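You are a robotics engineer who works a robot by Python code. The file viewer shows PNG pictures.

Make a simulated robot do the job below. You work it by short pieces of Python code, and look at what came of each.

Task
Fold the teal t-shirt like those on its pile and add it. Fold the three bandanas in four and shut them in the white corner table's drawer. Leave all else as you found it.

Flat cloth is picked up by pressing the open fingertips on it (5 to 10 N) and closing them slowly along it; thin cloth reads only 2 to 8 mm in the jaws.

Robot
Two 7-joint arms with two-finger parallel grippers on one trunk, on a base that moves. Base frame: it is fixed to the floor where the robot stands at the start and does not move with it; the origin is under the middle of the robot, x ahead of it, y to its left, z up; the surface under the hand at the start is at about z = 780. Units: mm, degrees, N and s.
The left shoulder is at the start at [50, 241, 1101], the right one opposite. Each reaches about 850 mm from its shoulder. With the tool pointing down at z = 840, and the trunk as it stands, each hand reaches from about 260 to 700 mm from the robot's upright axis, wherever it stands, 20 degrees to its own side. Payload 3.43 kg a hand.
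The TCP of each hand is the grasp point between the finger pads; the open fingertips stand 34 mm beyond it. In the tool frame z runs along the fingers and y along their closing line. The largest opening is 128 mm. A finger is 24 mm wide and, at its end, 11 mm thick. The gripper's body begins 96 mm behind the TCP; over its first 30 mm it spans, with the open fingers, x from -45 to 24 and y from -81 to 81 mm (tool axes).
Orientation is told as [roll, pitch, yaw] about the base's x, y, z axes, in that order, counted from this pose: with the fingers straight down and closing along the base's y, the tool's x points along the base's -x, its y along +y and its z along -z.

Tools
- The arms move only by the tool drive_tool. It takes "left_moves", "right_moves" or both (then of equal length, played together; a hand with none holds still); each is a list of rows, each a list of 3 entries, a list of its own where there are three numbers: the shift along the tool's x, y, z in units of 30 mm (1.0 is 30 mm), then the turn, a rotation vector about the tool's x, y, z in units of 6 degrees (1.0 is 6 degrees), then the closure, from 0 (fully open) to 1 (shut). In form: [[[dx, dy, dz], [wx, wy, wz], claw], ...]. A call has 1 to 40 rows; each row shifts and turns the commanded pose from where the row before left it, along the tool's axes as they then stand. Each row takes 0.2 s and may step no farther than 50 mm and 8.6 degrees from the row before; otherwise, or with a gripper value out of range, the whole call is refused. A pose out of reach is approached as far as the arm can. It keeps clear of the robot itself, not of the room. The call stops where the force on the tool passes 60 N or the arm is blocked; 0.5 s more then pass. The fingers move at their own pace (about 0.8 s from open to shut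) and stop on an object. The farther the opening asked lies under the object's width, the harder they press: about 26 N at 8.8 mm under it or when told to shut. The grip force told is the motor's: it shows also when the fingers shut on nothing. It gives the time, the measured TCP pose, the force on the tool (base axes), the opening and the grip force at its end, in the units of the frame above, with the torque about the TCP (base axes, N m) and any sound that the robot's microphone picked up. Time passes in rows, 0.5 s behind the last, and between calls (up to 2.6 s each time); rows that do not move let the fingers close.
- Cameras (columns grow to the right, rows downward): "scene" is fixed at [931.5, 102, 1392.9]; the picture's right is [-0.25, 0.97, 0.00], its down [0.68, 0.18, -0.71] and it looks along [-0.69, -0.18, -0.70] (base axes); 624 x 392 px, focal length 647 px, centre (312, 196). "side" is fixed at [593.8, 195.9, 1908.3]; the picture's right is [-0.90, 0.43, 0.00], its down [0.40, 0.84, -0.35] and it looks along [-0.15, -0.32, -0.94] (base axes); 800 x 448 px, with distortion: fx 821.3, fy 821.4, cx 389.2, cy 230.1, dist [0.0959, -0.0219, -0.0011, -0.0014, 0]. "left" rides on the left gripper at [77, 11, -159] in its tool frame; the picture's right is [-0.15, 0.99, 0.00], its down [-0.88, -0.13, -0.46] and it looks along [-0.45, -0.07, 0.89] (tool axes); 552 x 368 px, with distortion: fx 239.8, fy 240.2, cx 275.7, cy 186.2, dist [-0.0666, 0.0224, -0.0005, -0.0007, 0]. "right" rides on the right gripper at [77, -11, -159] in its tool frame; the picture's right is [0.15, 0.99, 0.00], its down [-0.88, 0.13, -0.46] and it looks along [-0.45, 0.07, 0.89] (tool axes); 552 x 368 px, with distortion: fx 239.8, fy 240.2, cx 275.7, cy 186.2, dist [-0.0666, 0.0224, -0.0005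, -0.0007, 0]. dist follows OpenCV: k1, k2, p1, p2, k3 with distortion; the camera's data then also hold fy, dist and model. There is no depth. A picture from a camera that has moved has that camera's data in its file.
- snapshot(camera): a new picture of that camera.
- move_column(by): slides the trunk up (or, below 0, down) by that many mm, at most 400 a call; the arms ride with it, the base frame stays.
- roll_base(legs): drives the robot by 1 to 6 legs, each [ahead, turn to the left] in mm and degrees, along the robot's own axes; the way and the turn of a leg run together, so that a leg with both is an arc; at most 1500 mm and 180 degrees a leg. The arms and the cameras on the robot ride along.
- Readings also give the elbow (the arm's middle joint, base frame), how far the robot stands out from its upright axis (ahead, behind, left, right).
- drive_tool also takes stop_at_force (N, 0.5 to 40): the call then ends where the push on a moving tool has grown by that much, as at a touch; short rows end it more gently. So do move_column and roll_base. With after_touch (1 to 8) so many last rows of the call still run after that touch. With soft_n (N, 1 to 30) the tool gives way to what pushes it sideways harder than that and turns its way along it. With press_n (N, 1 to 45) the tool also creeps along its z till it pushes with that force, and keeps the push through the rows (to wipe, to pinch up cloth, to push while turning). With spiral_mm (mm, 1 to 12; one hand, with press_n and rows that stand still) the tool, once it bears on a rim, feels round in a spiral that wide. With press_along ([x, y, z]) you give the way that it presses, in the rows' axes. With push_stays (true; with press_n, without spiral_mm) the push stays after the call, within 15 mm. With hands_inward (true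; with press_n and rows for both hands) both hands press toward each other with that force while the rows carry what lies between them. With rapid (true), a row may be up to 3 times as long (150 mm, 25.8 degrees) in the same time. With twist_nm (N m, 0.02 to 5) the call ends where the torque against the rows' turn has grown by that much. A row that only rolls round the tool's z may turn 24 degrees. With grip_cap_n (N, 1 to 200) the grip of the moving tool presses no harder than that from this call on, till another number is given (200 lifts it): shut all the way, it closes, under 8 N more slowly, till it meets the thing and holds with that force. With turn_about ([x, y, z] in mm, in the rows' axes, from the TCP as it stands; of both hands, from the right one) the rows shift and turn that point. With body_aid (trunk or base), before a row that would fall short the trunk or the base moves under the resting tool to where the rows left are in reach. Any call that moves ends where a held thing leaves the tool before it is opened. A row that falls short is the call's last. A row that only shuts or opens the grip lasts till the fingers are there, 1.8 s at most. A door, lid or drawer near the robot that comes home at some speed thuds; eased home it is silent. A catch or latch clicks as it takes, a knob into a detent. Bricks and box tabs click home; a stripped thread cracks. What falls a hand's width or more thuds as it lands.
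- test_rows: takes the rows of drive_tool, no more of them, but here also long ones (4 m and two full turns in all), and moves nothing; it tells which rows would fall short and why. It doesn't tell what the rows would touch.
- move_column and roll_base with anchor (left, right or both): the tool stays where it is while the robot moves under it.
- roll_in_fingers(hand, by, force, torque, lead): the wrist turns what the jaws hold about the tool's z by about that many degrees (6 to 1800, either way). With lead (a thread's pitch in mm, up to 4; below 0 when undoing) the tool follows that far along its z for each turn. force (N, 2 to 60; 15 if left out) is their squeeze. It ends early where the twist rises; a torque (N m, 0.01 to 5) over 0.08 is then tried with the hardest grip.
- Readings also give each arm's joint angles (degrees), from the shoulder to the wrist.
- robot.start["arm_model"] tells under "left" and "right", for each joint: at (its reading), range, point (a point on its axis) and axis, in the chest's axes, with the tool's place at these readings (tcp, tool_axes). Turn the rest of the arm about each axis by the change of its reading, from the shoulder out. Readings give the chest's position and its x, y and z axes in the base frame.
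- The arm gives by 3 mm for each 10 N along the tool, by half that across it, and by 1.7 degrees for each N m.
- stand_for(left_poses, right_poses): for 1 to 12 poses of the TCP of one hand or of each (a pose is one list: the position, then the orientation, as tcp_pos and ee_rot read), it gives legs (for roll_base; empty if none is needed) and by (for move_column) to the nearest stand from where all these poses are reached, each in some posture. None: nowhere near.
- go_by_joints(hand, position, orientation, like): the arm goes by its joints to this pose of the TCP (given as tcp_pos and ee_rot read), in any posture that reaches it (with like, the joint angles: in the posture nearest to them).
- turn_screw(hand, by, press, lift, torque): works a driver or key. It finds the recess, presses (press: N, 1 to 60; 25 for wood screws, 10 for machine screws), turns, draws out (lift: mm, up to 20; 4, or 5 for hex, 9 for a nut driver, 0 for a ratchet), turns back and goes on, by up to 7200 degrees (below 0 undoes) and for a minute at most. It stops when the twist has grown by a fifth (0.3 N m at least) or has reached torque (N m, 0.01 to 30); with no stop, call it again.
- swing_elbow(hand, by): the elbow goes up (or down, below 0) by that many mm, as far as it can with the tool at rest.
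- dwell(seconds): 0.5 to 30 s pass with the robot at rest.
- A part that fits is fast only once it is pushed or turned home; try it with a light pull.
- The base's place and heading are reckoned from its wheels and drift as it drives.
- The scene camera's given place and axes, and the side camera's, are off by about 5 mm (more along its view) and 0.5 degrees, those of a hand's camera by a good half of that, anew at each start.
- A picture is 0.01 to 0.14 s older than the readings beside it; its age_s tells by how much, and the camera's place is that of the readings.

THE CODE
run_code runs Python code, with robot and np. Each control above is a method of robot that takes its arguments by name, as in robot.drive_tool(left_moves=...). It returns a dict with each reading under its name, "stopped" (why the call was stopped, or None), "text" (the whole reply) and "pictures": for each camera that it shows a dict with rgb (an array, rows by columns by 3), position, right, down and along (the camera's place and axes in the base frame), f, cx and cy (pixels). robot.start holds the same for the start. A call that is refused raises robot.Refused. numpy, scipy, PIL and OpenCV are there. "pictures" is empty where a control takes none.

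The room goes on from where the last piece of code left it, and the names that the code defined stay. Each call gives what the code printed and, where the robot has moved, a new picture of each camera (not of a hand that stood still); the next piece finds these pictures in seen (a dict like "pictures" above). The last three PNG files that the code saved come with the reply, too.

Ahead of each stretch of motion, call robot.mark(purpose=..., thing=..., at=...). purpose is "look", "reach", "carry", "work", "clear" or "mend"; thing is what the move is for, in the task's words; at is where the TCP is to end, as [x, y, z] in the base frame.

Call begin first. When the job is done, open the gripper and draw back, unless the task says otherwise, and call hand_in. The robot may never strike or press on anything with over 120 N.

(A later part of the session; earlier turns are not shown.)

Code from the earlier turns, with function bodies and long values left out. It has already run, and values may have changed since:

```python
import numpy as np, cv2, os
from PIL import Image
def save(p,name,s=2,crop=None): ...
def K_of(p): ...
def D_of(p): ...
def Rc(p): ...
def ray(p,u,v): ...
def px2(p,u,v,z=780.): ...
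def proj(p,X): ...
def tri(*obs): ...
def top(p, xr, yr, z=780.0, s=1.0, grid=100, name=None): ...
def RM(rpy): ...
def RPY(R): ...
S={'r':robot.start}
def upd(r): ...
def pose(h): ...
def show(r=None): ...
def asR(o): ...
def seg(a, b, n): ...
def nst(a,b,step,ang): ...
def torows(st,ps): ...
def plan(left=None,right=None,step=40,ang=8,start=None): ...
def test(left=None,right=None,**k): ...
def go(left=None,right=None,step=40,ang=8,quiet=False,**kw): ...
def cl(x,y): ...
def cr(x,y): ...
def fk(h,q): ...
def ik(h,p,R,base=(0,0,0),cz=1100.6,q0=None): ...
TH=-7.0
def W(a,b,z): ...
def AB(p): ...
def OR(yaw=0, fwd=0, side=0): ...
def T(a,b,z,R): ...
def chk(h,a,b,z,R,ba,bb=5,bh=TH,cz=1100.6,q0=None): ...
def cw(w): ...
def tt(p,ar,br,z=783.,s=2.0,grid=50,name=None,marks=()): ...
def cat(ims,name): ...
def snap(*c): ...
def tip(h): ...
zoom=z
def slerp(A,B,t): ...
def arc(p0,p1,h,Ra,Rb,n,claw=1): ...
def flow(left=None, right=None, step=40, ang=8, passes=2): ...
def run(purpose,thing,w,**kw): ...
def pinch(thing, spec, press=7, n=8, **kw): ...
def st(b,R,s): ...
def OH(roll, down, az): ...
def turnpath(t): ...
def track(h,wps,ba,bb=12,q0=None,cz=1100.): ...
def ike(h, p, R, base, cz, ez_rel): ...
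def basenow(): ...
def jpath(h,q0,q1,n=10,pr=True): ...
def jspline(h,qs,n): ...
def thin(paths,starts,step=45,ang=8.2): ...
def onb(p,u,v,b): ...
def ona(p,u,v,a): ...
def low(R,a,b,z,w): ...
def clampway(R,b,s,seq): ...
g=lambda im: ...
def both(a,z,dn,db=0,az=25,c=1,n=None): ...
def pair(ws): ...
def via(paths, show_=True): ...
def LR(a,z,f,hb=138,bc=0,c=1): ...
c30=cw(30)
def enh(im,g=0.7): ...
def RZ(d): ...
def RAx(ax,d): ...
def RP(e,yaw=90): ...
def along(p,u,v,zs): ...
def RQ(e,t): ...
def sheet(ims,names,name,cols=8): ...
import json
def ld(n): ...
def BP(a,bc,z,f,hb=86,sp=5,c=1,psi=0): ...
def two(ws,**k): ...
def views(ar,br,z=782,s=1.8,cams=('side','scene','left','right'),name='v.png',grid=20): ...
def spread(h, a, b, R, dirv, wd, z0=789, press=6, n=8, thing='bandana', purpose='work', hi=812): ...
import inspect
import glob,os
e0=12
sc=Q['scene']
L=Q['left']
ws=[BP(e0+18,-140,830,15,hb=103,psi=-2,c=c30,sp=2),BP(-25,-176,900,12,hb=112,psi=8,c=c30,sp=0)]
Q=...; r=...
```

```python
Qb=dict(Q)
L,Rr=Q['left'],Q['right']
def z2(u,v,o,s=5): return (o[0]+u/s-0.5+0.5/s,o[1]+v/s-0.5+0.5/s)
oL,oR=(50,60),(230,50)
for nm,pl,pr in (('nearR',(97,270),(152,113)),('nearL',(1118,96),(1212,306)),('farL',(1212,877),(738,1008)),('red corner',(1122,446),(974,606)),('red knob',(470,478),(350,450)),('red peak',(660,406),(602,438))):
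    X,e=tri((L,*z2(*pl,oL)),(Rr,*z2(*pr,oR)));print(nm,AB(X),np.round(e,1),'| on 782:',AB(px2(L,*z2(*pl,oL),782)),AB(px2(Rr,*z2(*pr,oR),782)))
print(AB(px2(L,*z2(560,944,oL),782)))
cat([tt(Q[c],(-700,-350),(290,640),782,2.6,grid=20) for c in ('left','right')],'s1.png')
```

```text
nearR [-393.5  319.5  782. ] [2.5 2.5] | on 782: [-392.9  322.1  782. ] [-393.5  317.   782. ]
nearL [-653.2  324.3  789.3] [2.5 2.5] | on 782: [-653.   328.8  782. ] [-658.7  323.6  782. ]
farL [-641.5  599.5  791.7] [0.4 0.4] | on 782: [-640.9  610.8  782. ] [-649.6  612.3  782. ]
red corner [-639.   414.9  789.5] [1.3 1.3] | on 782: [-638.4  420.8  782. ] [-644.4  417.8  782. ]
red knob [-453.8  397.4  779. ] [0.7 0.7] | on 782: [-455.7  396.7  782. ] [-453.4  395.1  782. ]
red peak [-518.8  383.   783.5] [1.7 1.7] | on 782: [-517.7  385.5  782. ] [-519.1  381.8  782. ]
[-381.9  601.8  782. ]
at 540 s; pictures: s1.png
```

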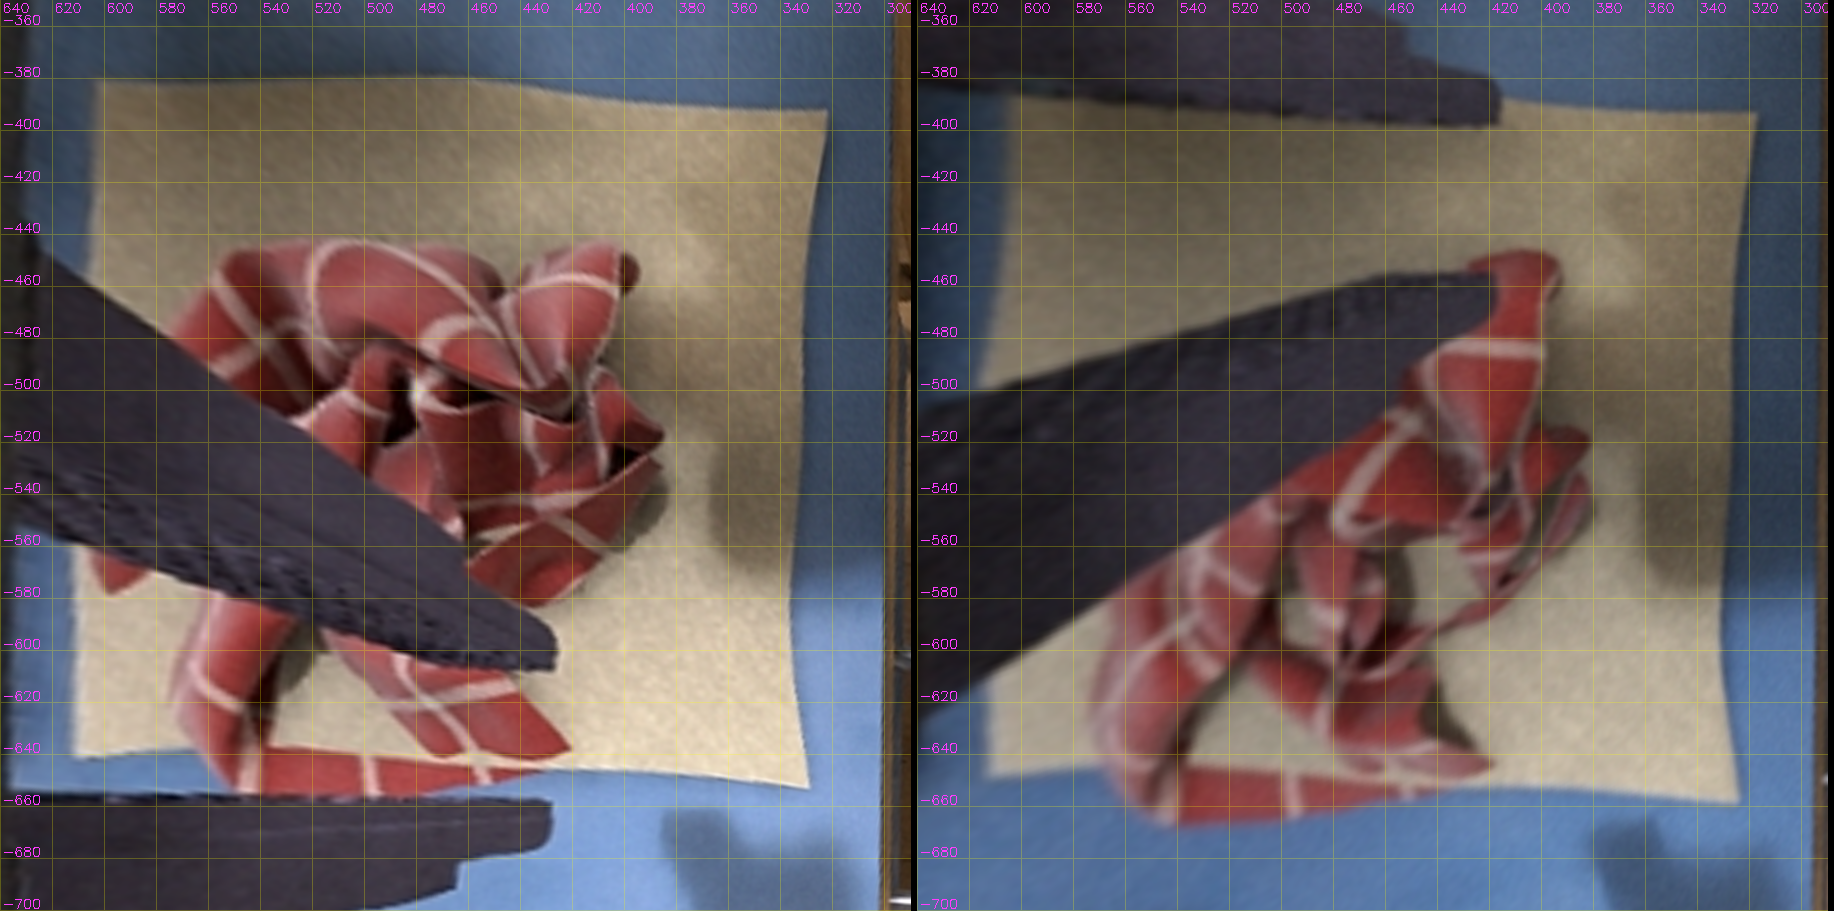

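```python
Rc=RZ(87)@OR(0,12);lf=W(np.cos(np.radians(177)),np.sin(np.radians(177)),0)-W(0,0,0)
spec={'left':(-624.5,352,791,Rc,-14*lf),'right':(-419,341,791,Rc,14*lf)}
m=plan(**{h:[(T(*s[:3],s[3]),s[3],None)] for h,s in spec.items()},step=20);print(robot.test_rows(**m)['text'][:300])
r=pinch('cream bandana',spec,press=7,n=9)
Q=snap('side','scene','left','right')
cat([tt(Q[c],(-700,-350),(290,640),782,2.6,grid=20) for c in ('left','right')],'s2.png')
```

```text
every row is in reach
t 545.9 stopped: None base [-111.6, -8.3, 90.6] chest [-112.7, -8.6, 1101.3]
  left [-197.0, 367.4, 815.6] [0.4, -12.0, 80.0] F [-4.8, 0.9, 6.9] w 0.0 gf 20.1 q [76.1, 32.1, -87.2, 123.9, 65.8, -91.1, 80.5] el [-504.0, 305.0, 1036.0]
  right [-19.9, 336.4, 815.5] [-0.1, -12.1, 80.2] F [4.6, -2.9, 7.4] w 0.0 gf 18.7 q [93.2, 29.6, -105.2, 129.7, 72.0, -82.4, 112.7] el [262.0, 324.0, 1112.0]
  > left joints allow a turn about the tool's z of: [260.0, -100.0]
  > right joints allow a turn about the tool's z of: [60.0, -290.0]
  > stops so far: 1
tips [-612.6  352.9  782.3] [-432.7  343.7  782.3]
Traceback (most recent call last):
  File "code172", line 6, in <module>
    cat([tt(Q[c],(-700,-350),(290,640),782,2.6,grid=20) for c in ('left','right')],'s2.png')
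         ~~^^^^^^^^^^^^^^^^^^^^^^^^^^^^^^^^^^^^^^^^^^^^
  File "code10", line 6, in tt
    uv=proj(p,Pw).astype(np.float32)
       ~~~~^^^^^^
  File "code2", line 12, in proj
    X=np.atleast_2d(np.array(X,float));c=(X-p['position'])@Rc(p).T
                                                           ~~^^^
TypeError: 'numpy.ndarray' object is not callable
at 546 s; pictures: scene, right, left, side
```

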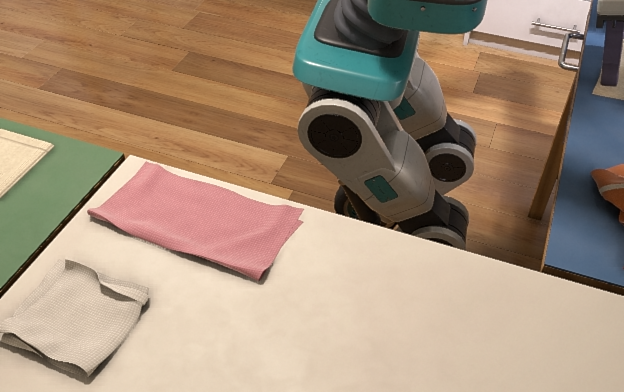

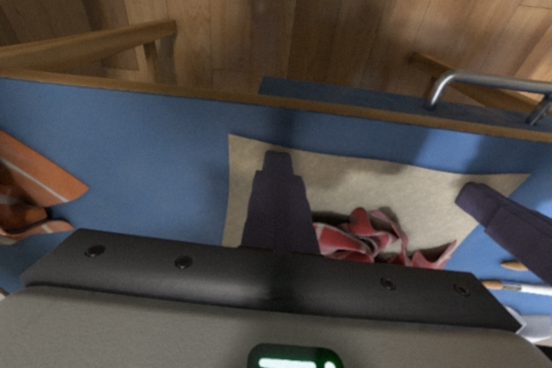

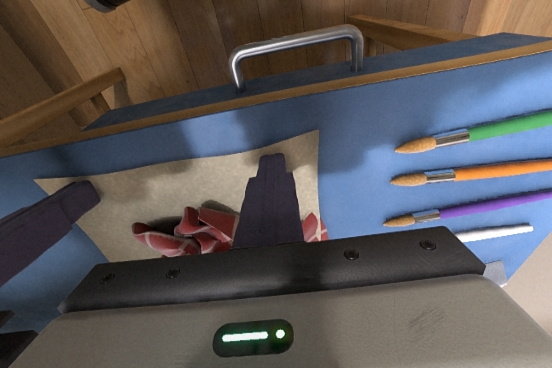

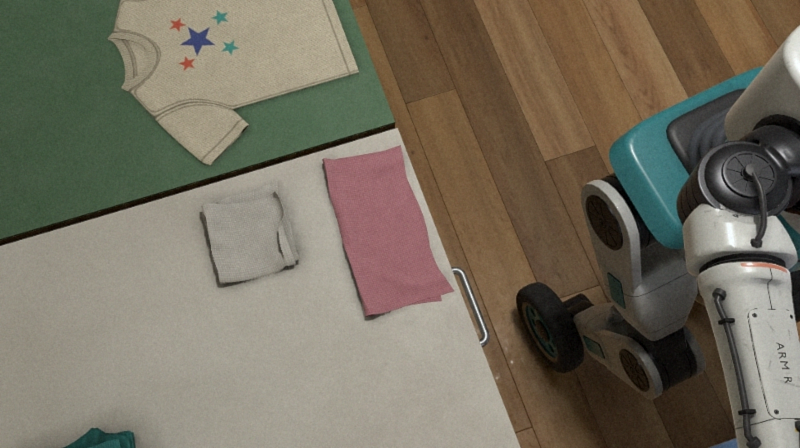

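```python
Rcr=Rc
def Rc(p): return np.array([p['right'],p['down'],p['along']],float)
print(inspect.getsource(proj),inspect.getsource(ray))
cat([tt(Q[c],(-700,-350),(290,540),782,2.4,grid=20) for c in ('left','right')]+[tt(Qb['left'],(-700,-350),(290,540),782,2.4,grid=20)],'s2.png')
print(os.getcwd());fs=sorted(os.listdir('pics'));print(len(fs),[f for f in fs if f.endswith('png')][:40])
```

```text
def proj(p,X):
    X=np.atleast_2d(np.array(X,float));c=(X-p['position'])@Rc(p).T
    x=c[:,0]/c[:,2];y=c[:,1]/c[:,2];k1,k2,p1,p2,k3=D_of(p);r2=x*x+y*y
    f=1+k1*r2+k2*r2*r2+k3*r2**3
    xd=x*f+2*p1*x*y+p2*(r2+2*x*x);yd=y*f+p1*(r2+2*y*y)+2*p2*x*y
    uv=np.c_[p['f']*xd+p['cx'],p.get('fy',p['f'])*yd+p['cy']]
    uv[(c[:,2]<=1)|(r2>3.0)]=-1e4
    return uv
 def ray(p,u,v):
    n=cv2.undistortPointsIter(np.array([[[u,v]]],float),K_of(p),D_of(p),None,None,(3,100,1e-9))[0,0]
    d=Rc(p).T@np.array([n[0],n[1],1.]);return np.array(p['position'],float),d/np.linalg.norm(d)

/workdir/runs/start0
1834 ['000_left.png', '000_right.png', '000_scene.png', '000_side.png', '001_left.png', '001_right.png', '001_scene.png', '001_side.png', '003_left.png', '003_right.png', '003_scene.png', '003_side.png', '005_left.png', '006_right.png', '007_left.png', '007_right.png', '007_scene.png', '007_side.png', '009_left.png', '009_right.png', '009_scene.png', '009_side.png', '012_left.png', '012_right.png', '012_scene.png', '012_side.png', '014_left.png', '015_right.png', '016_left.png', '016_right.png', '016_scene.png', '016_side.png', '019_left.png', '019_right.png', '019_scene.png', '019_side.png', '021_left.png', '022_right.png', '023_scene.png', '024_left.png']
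at 546 s; pictures: s2.png
```

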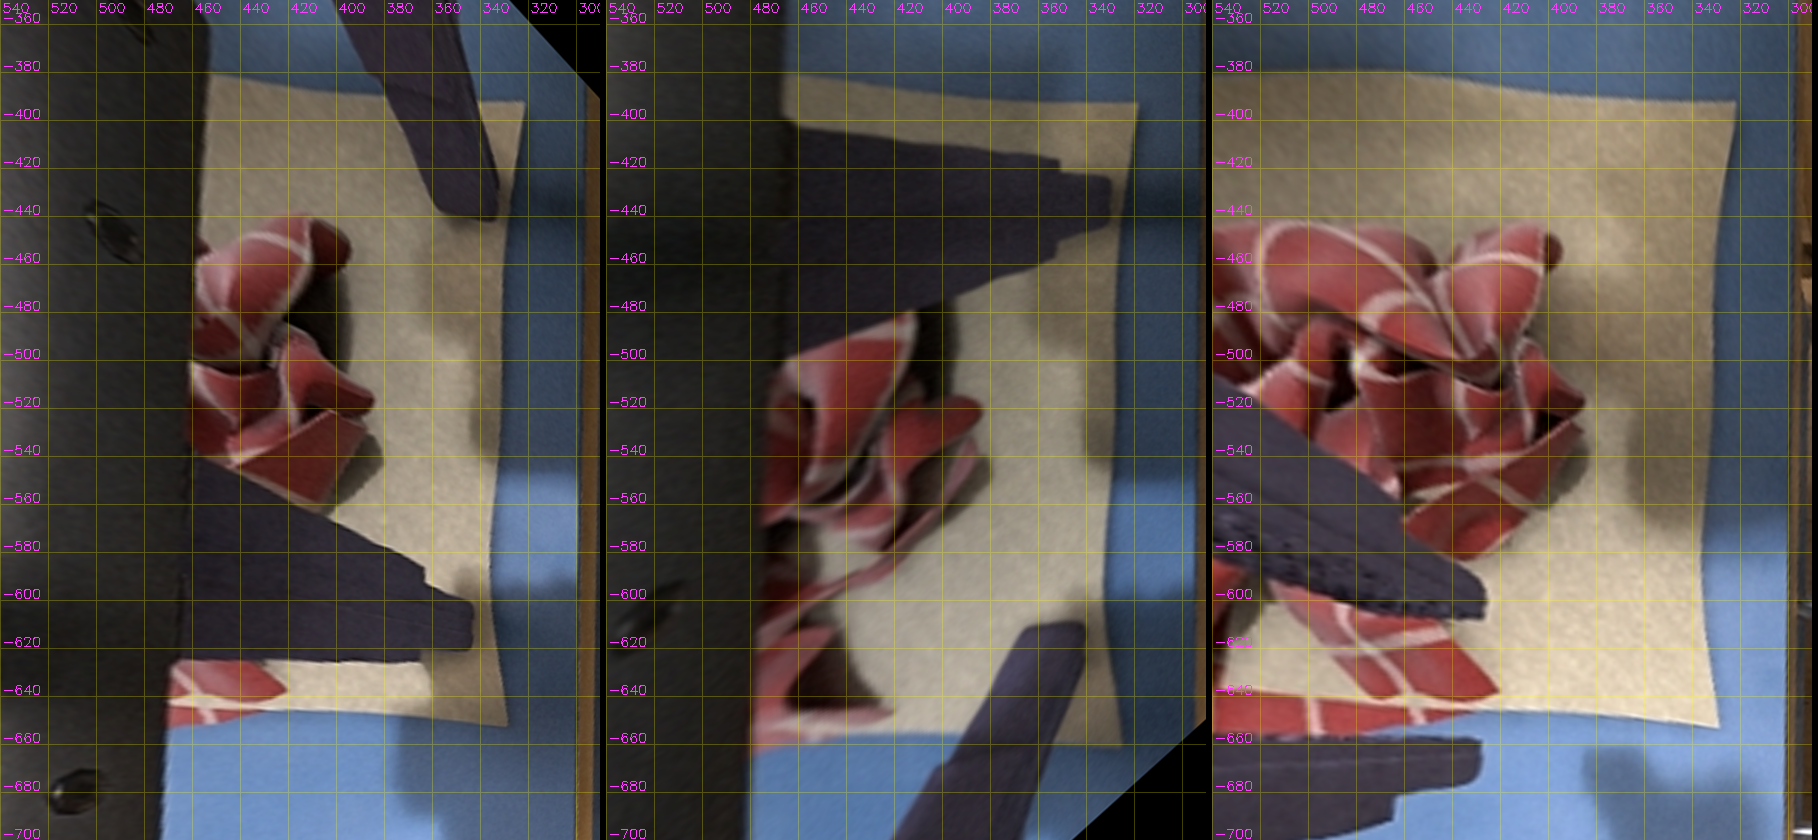

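View /workdir/runs/start0/sheet1.png

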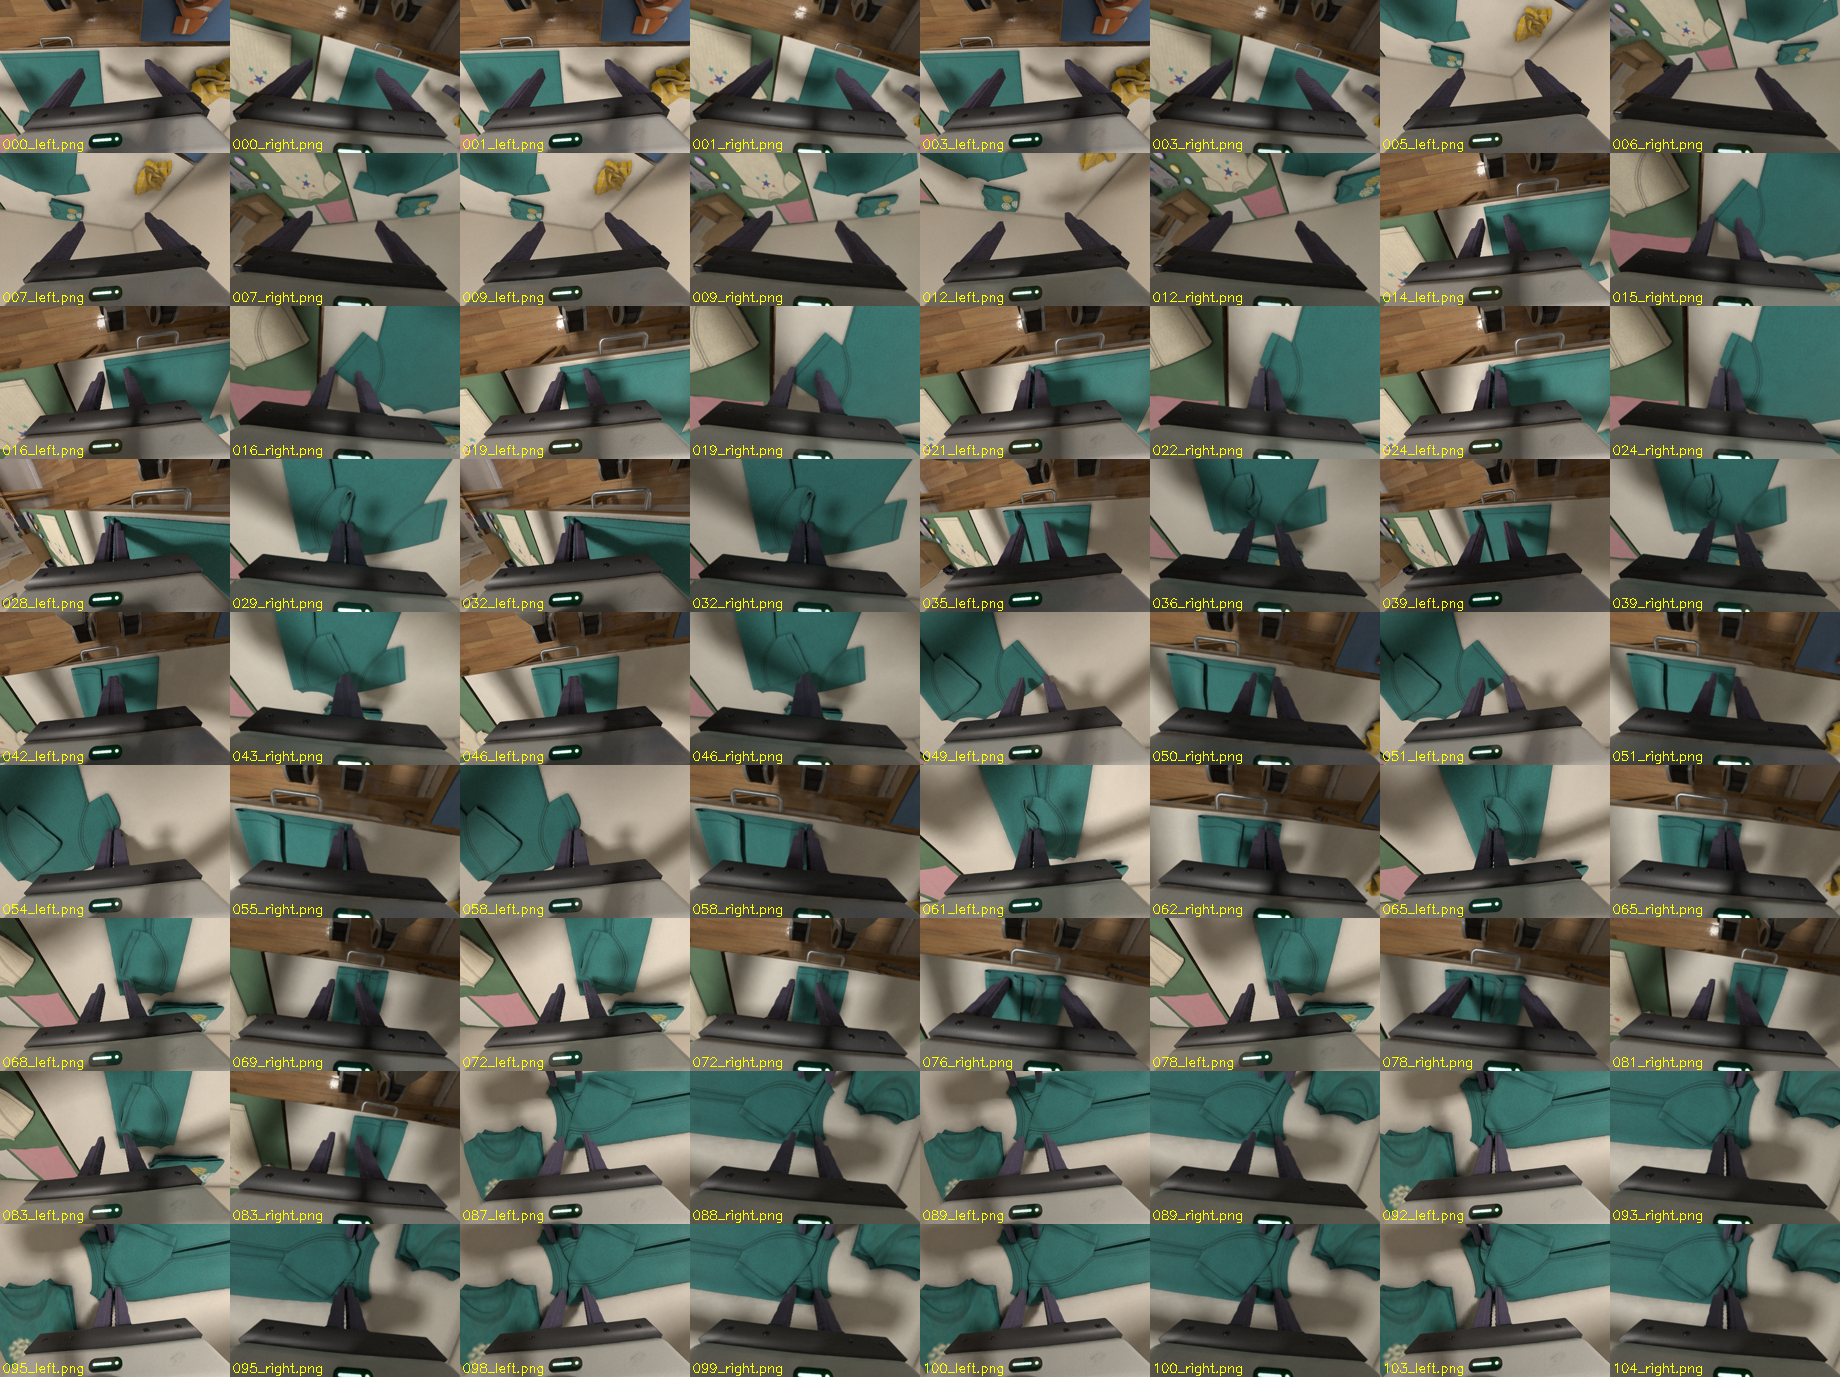

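View /workdir/runs/start0/sheet2.png

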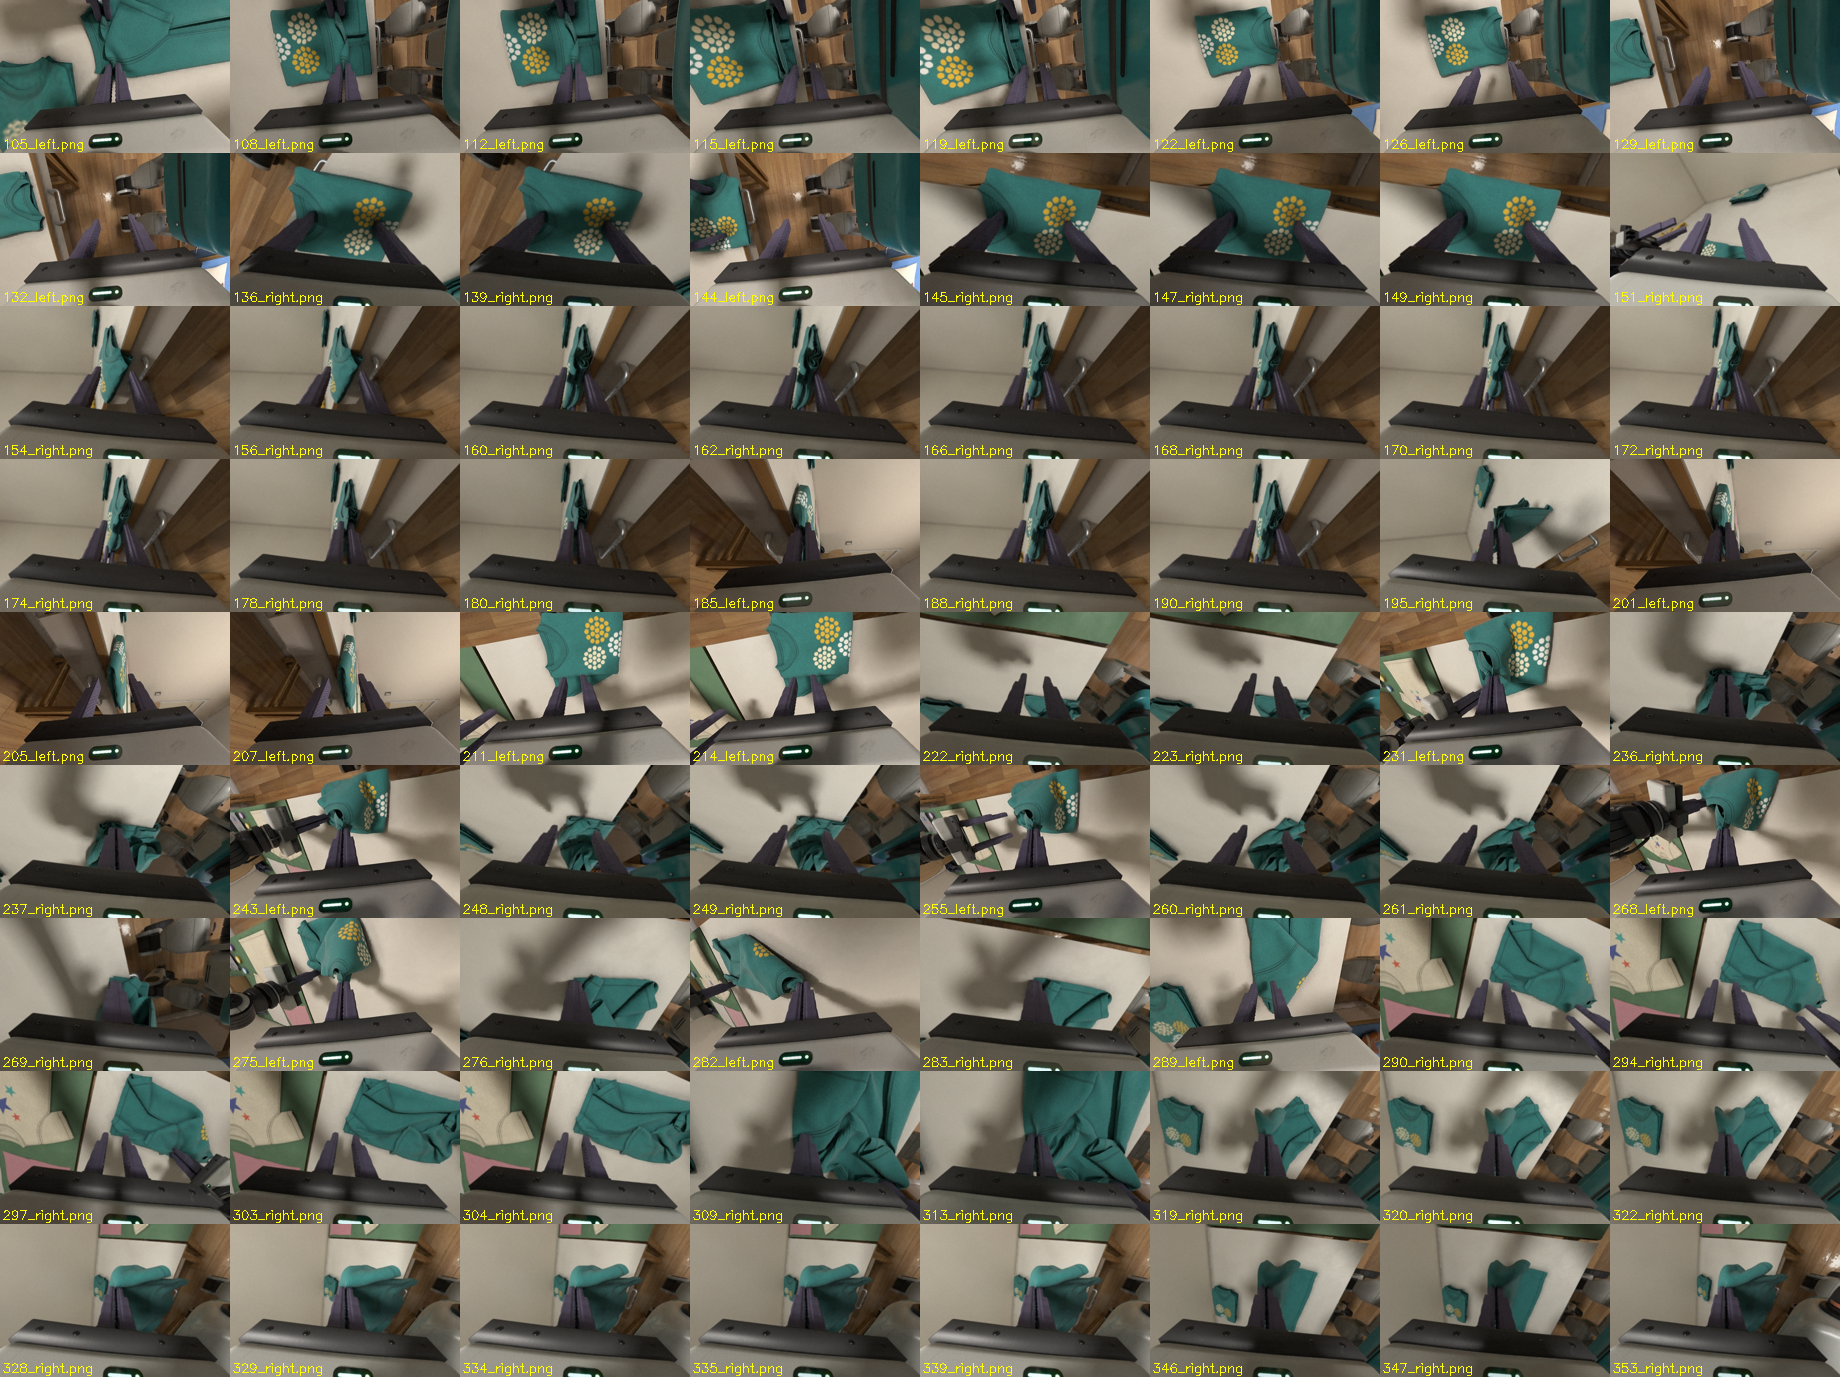

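View /workdir/runs/start0/green.png

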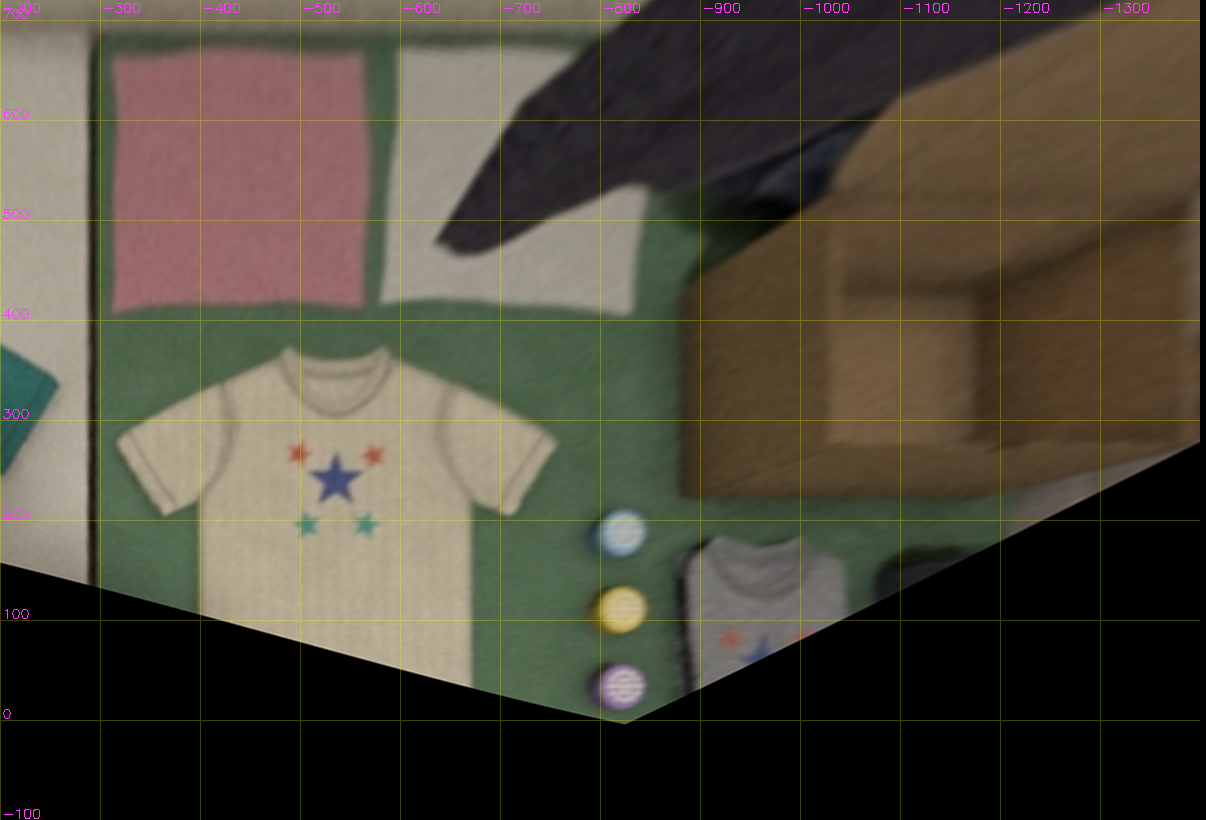

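```python
st={c:ld('000_'+c) for c in ('side','scene','left','right')}
cat([st['side']['rgb'],st['scene']['rgb']],'s1.png')
cat([st['left']['rgb'],st['right']['rgb']],'s3.png')
```

```text
at 546 s; pictures: s1.png, s3.png
```

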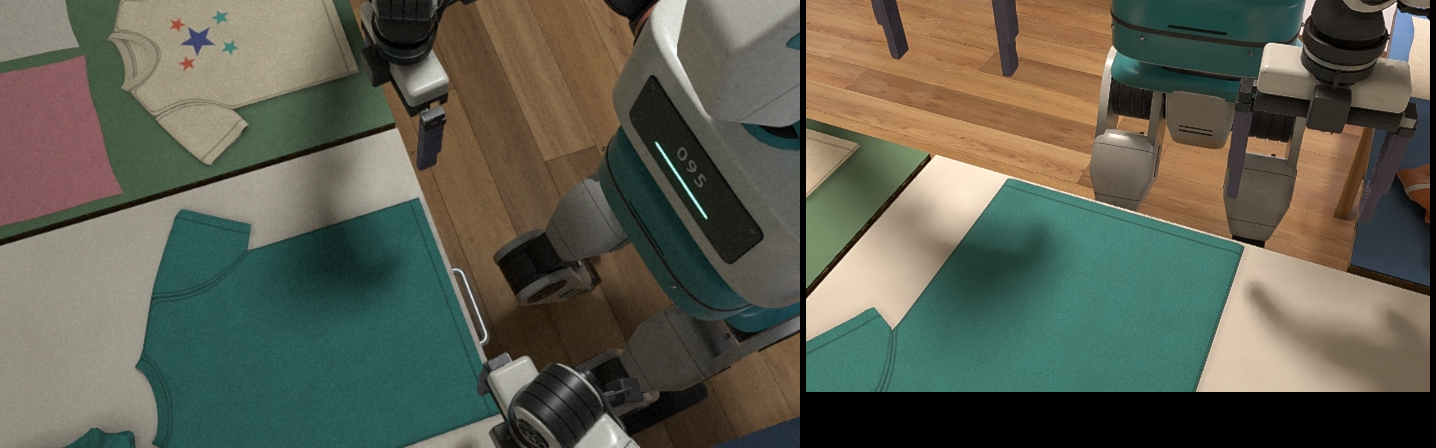

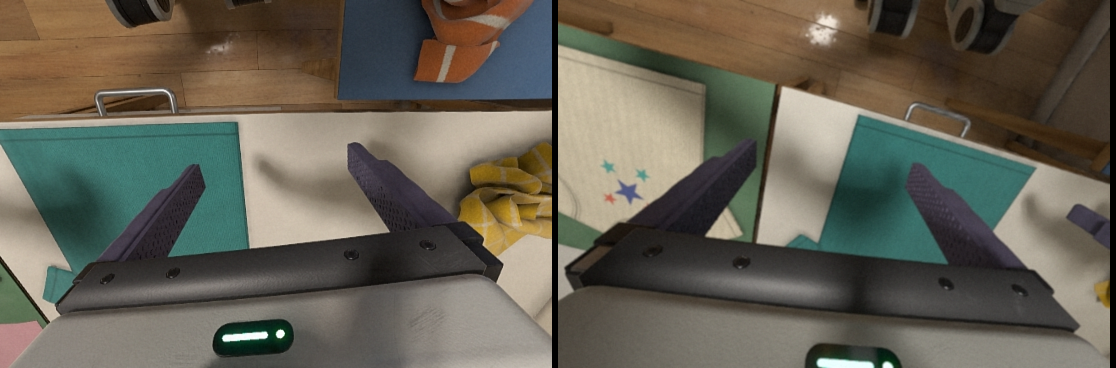

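```python
names=[f[:-4] for f in sorted(os.listdir('pics')) if f.endswith('png') and ('left' in f or 'right' in f)]
info=[];last={}
for n in names:
    d=json.load(open('pics/'+n+'.json'));p=np.array(d['position']);al=np.array(d['along']);k=n.split('_')[1]
    if k in last and np.linalg.norm(last[k][0]-p)<25 and np.linalg.norm(last[k][1]-al)<0.1: continue
    last[k]=(p,al);info.append((n,AB(p).round(),al.round(2)))
sel=[i for i in info if int(i[0][:3])>=353]
print(len(info),len(sel))
def sheet(ns,name,w=8,sc=0.42):
    ims=[]
    for n in ns:
        im=cv2.resize(ld(n)['rgb'],None,fx=sc,fy=sc,interpolation=cv2.INTER_AREA);im=np.ascontiguousarray(im);cv2.putText(im,n,(2,im.shape[0]-4),0,0.45,(255,255,0),1);ims.append(im)
    while len(ims)%w: ims.append(ims[0]*0)
    Image.fromarray(np.vstack([np.hstack(ims[i:i+w]) for i in range(0,len(ims),w)])).save(name)
ns=[i[0] for i in sel]
sheet(ns[:64],'h1.png');sheet(ns[64:128],'h2.png')
if len(ns)>128: sheet(ns[128:192],'h3.png')
```

```text
179 99
at 546 s; pictures: h1.png, h2.png
```

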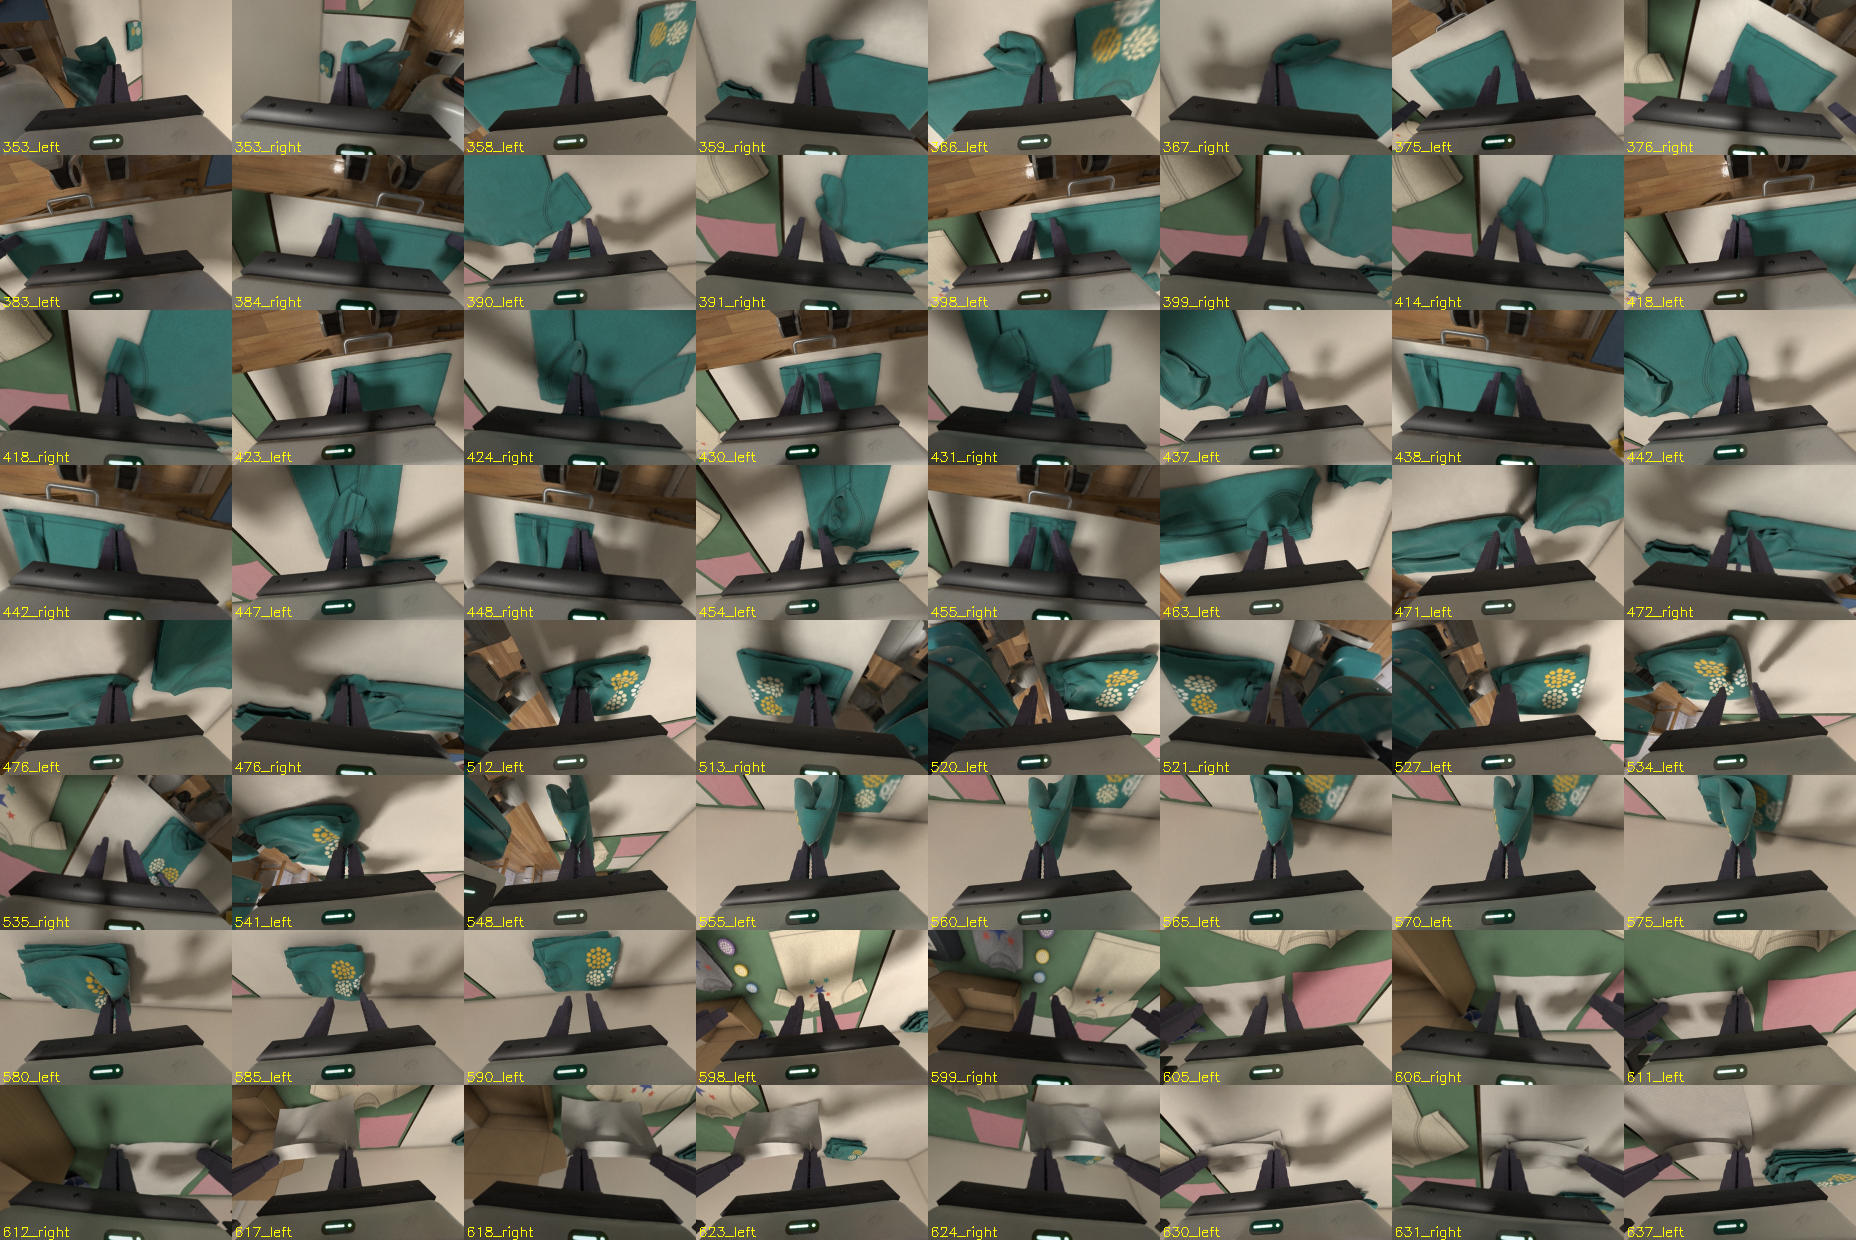

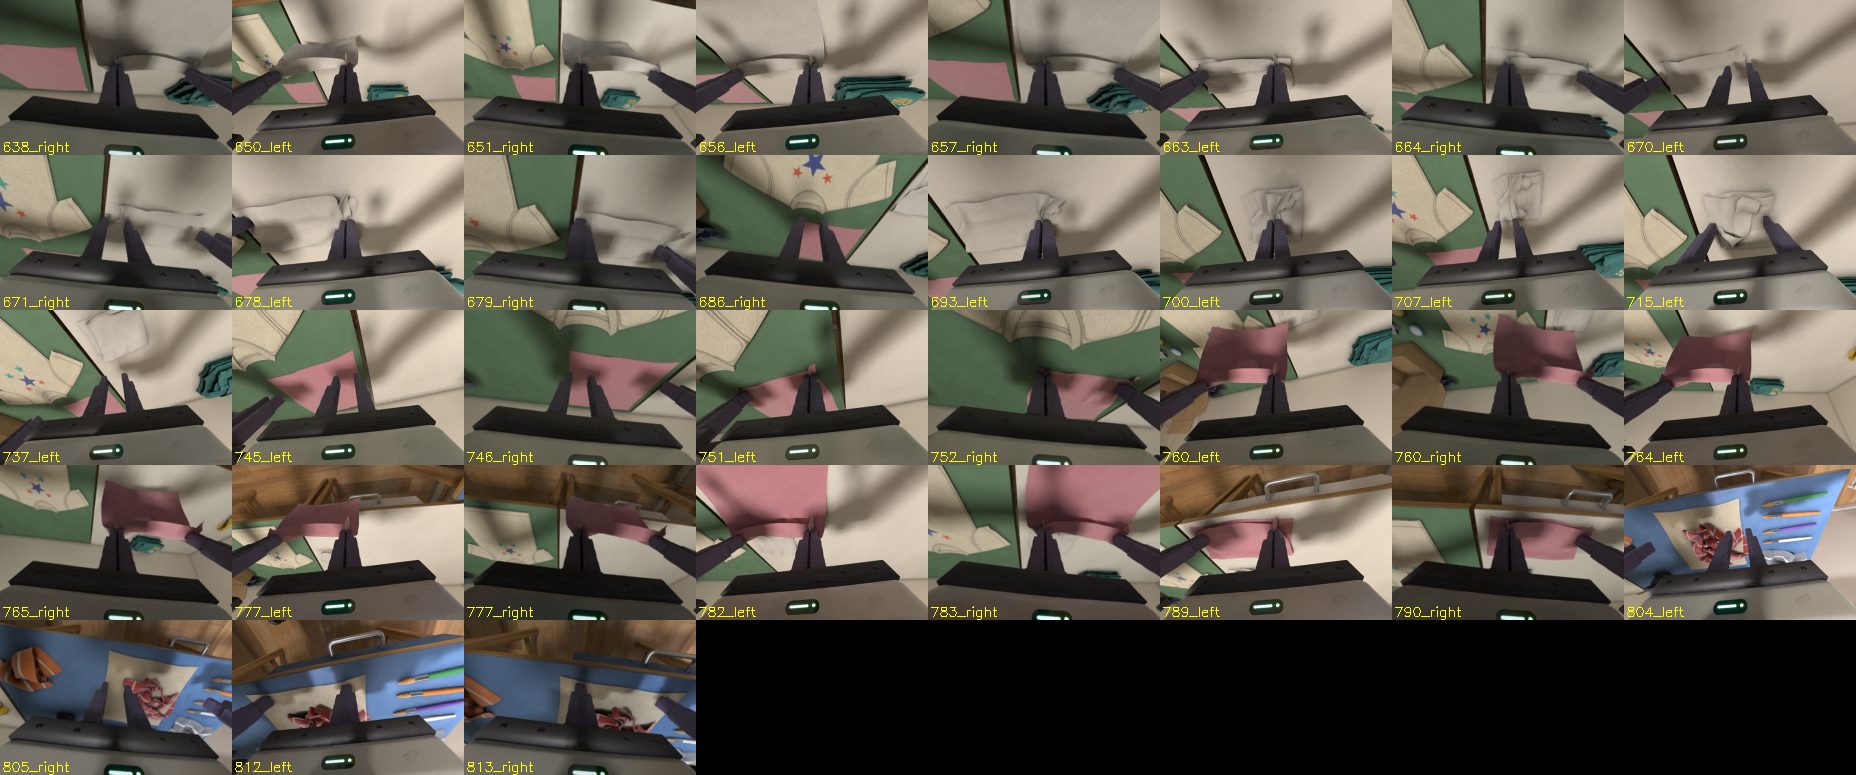

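```python
def big(ns,name,w=2,s=1.7,g=0.75):
    ims=[]
    for n in ns:
        im=cv2.resize(enh(ld(n)['rgb'],g),None,fx=s,fy=s,interpolation=cv2.INTER_CUBIC);im=np.ascontiguousarray(im);cv2.putText(im,n,(2,im.shape[0]-4),0,0.6,(255,255,0),1);ims.append(im)
    while len(ims)%w: ims.append(ims[0]*0)
    Image.fromarray(np.vstack([np.hstack(ims[i:i+w]) for i in range(0,len(ims),w)])).save(name)
big(['599_right','598_left','605_left','612_right'],'h3.png')
big(['760_right','617_left','007_right','012_right'],'h4.png')
big(['548_left','541_left','028_left','534_left'],'h5.png')
```

```text
at 546 s; pictures: h3.png, h4.png, h5.png
```

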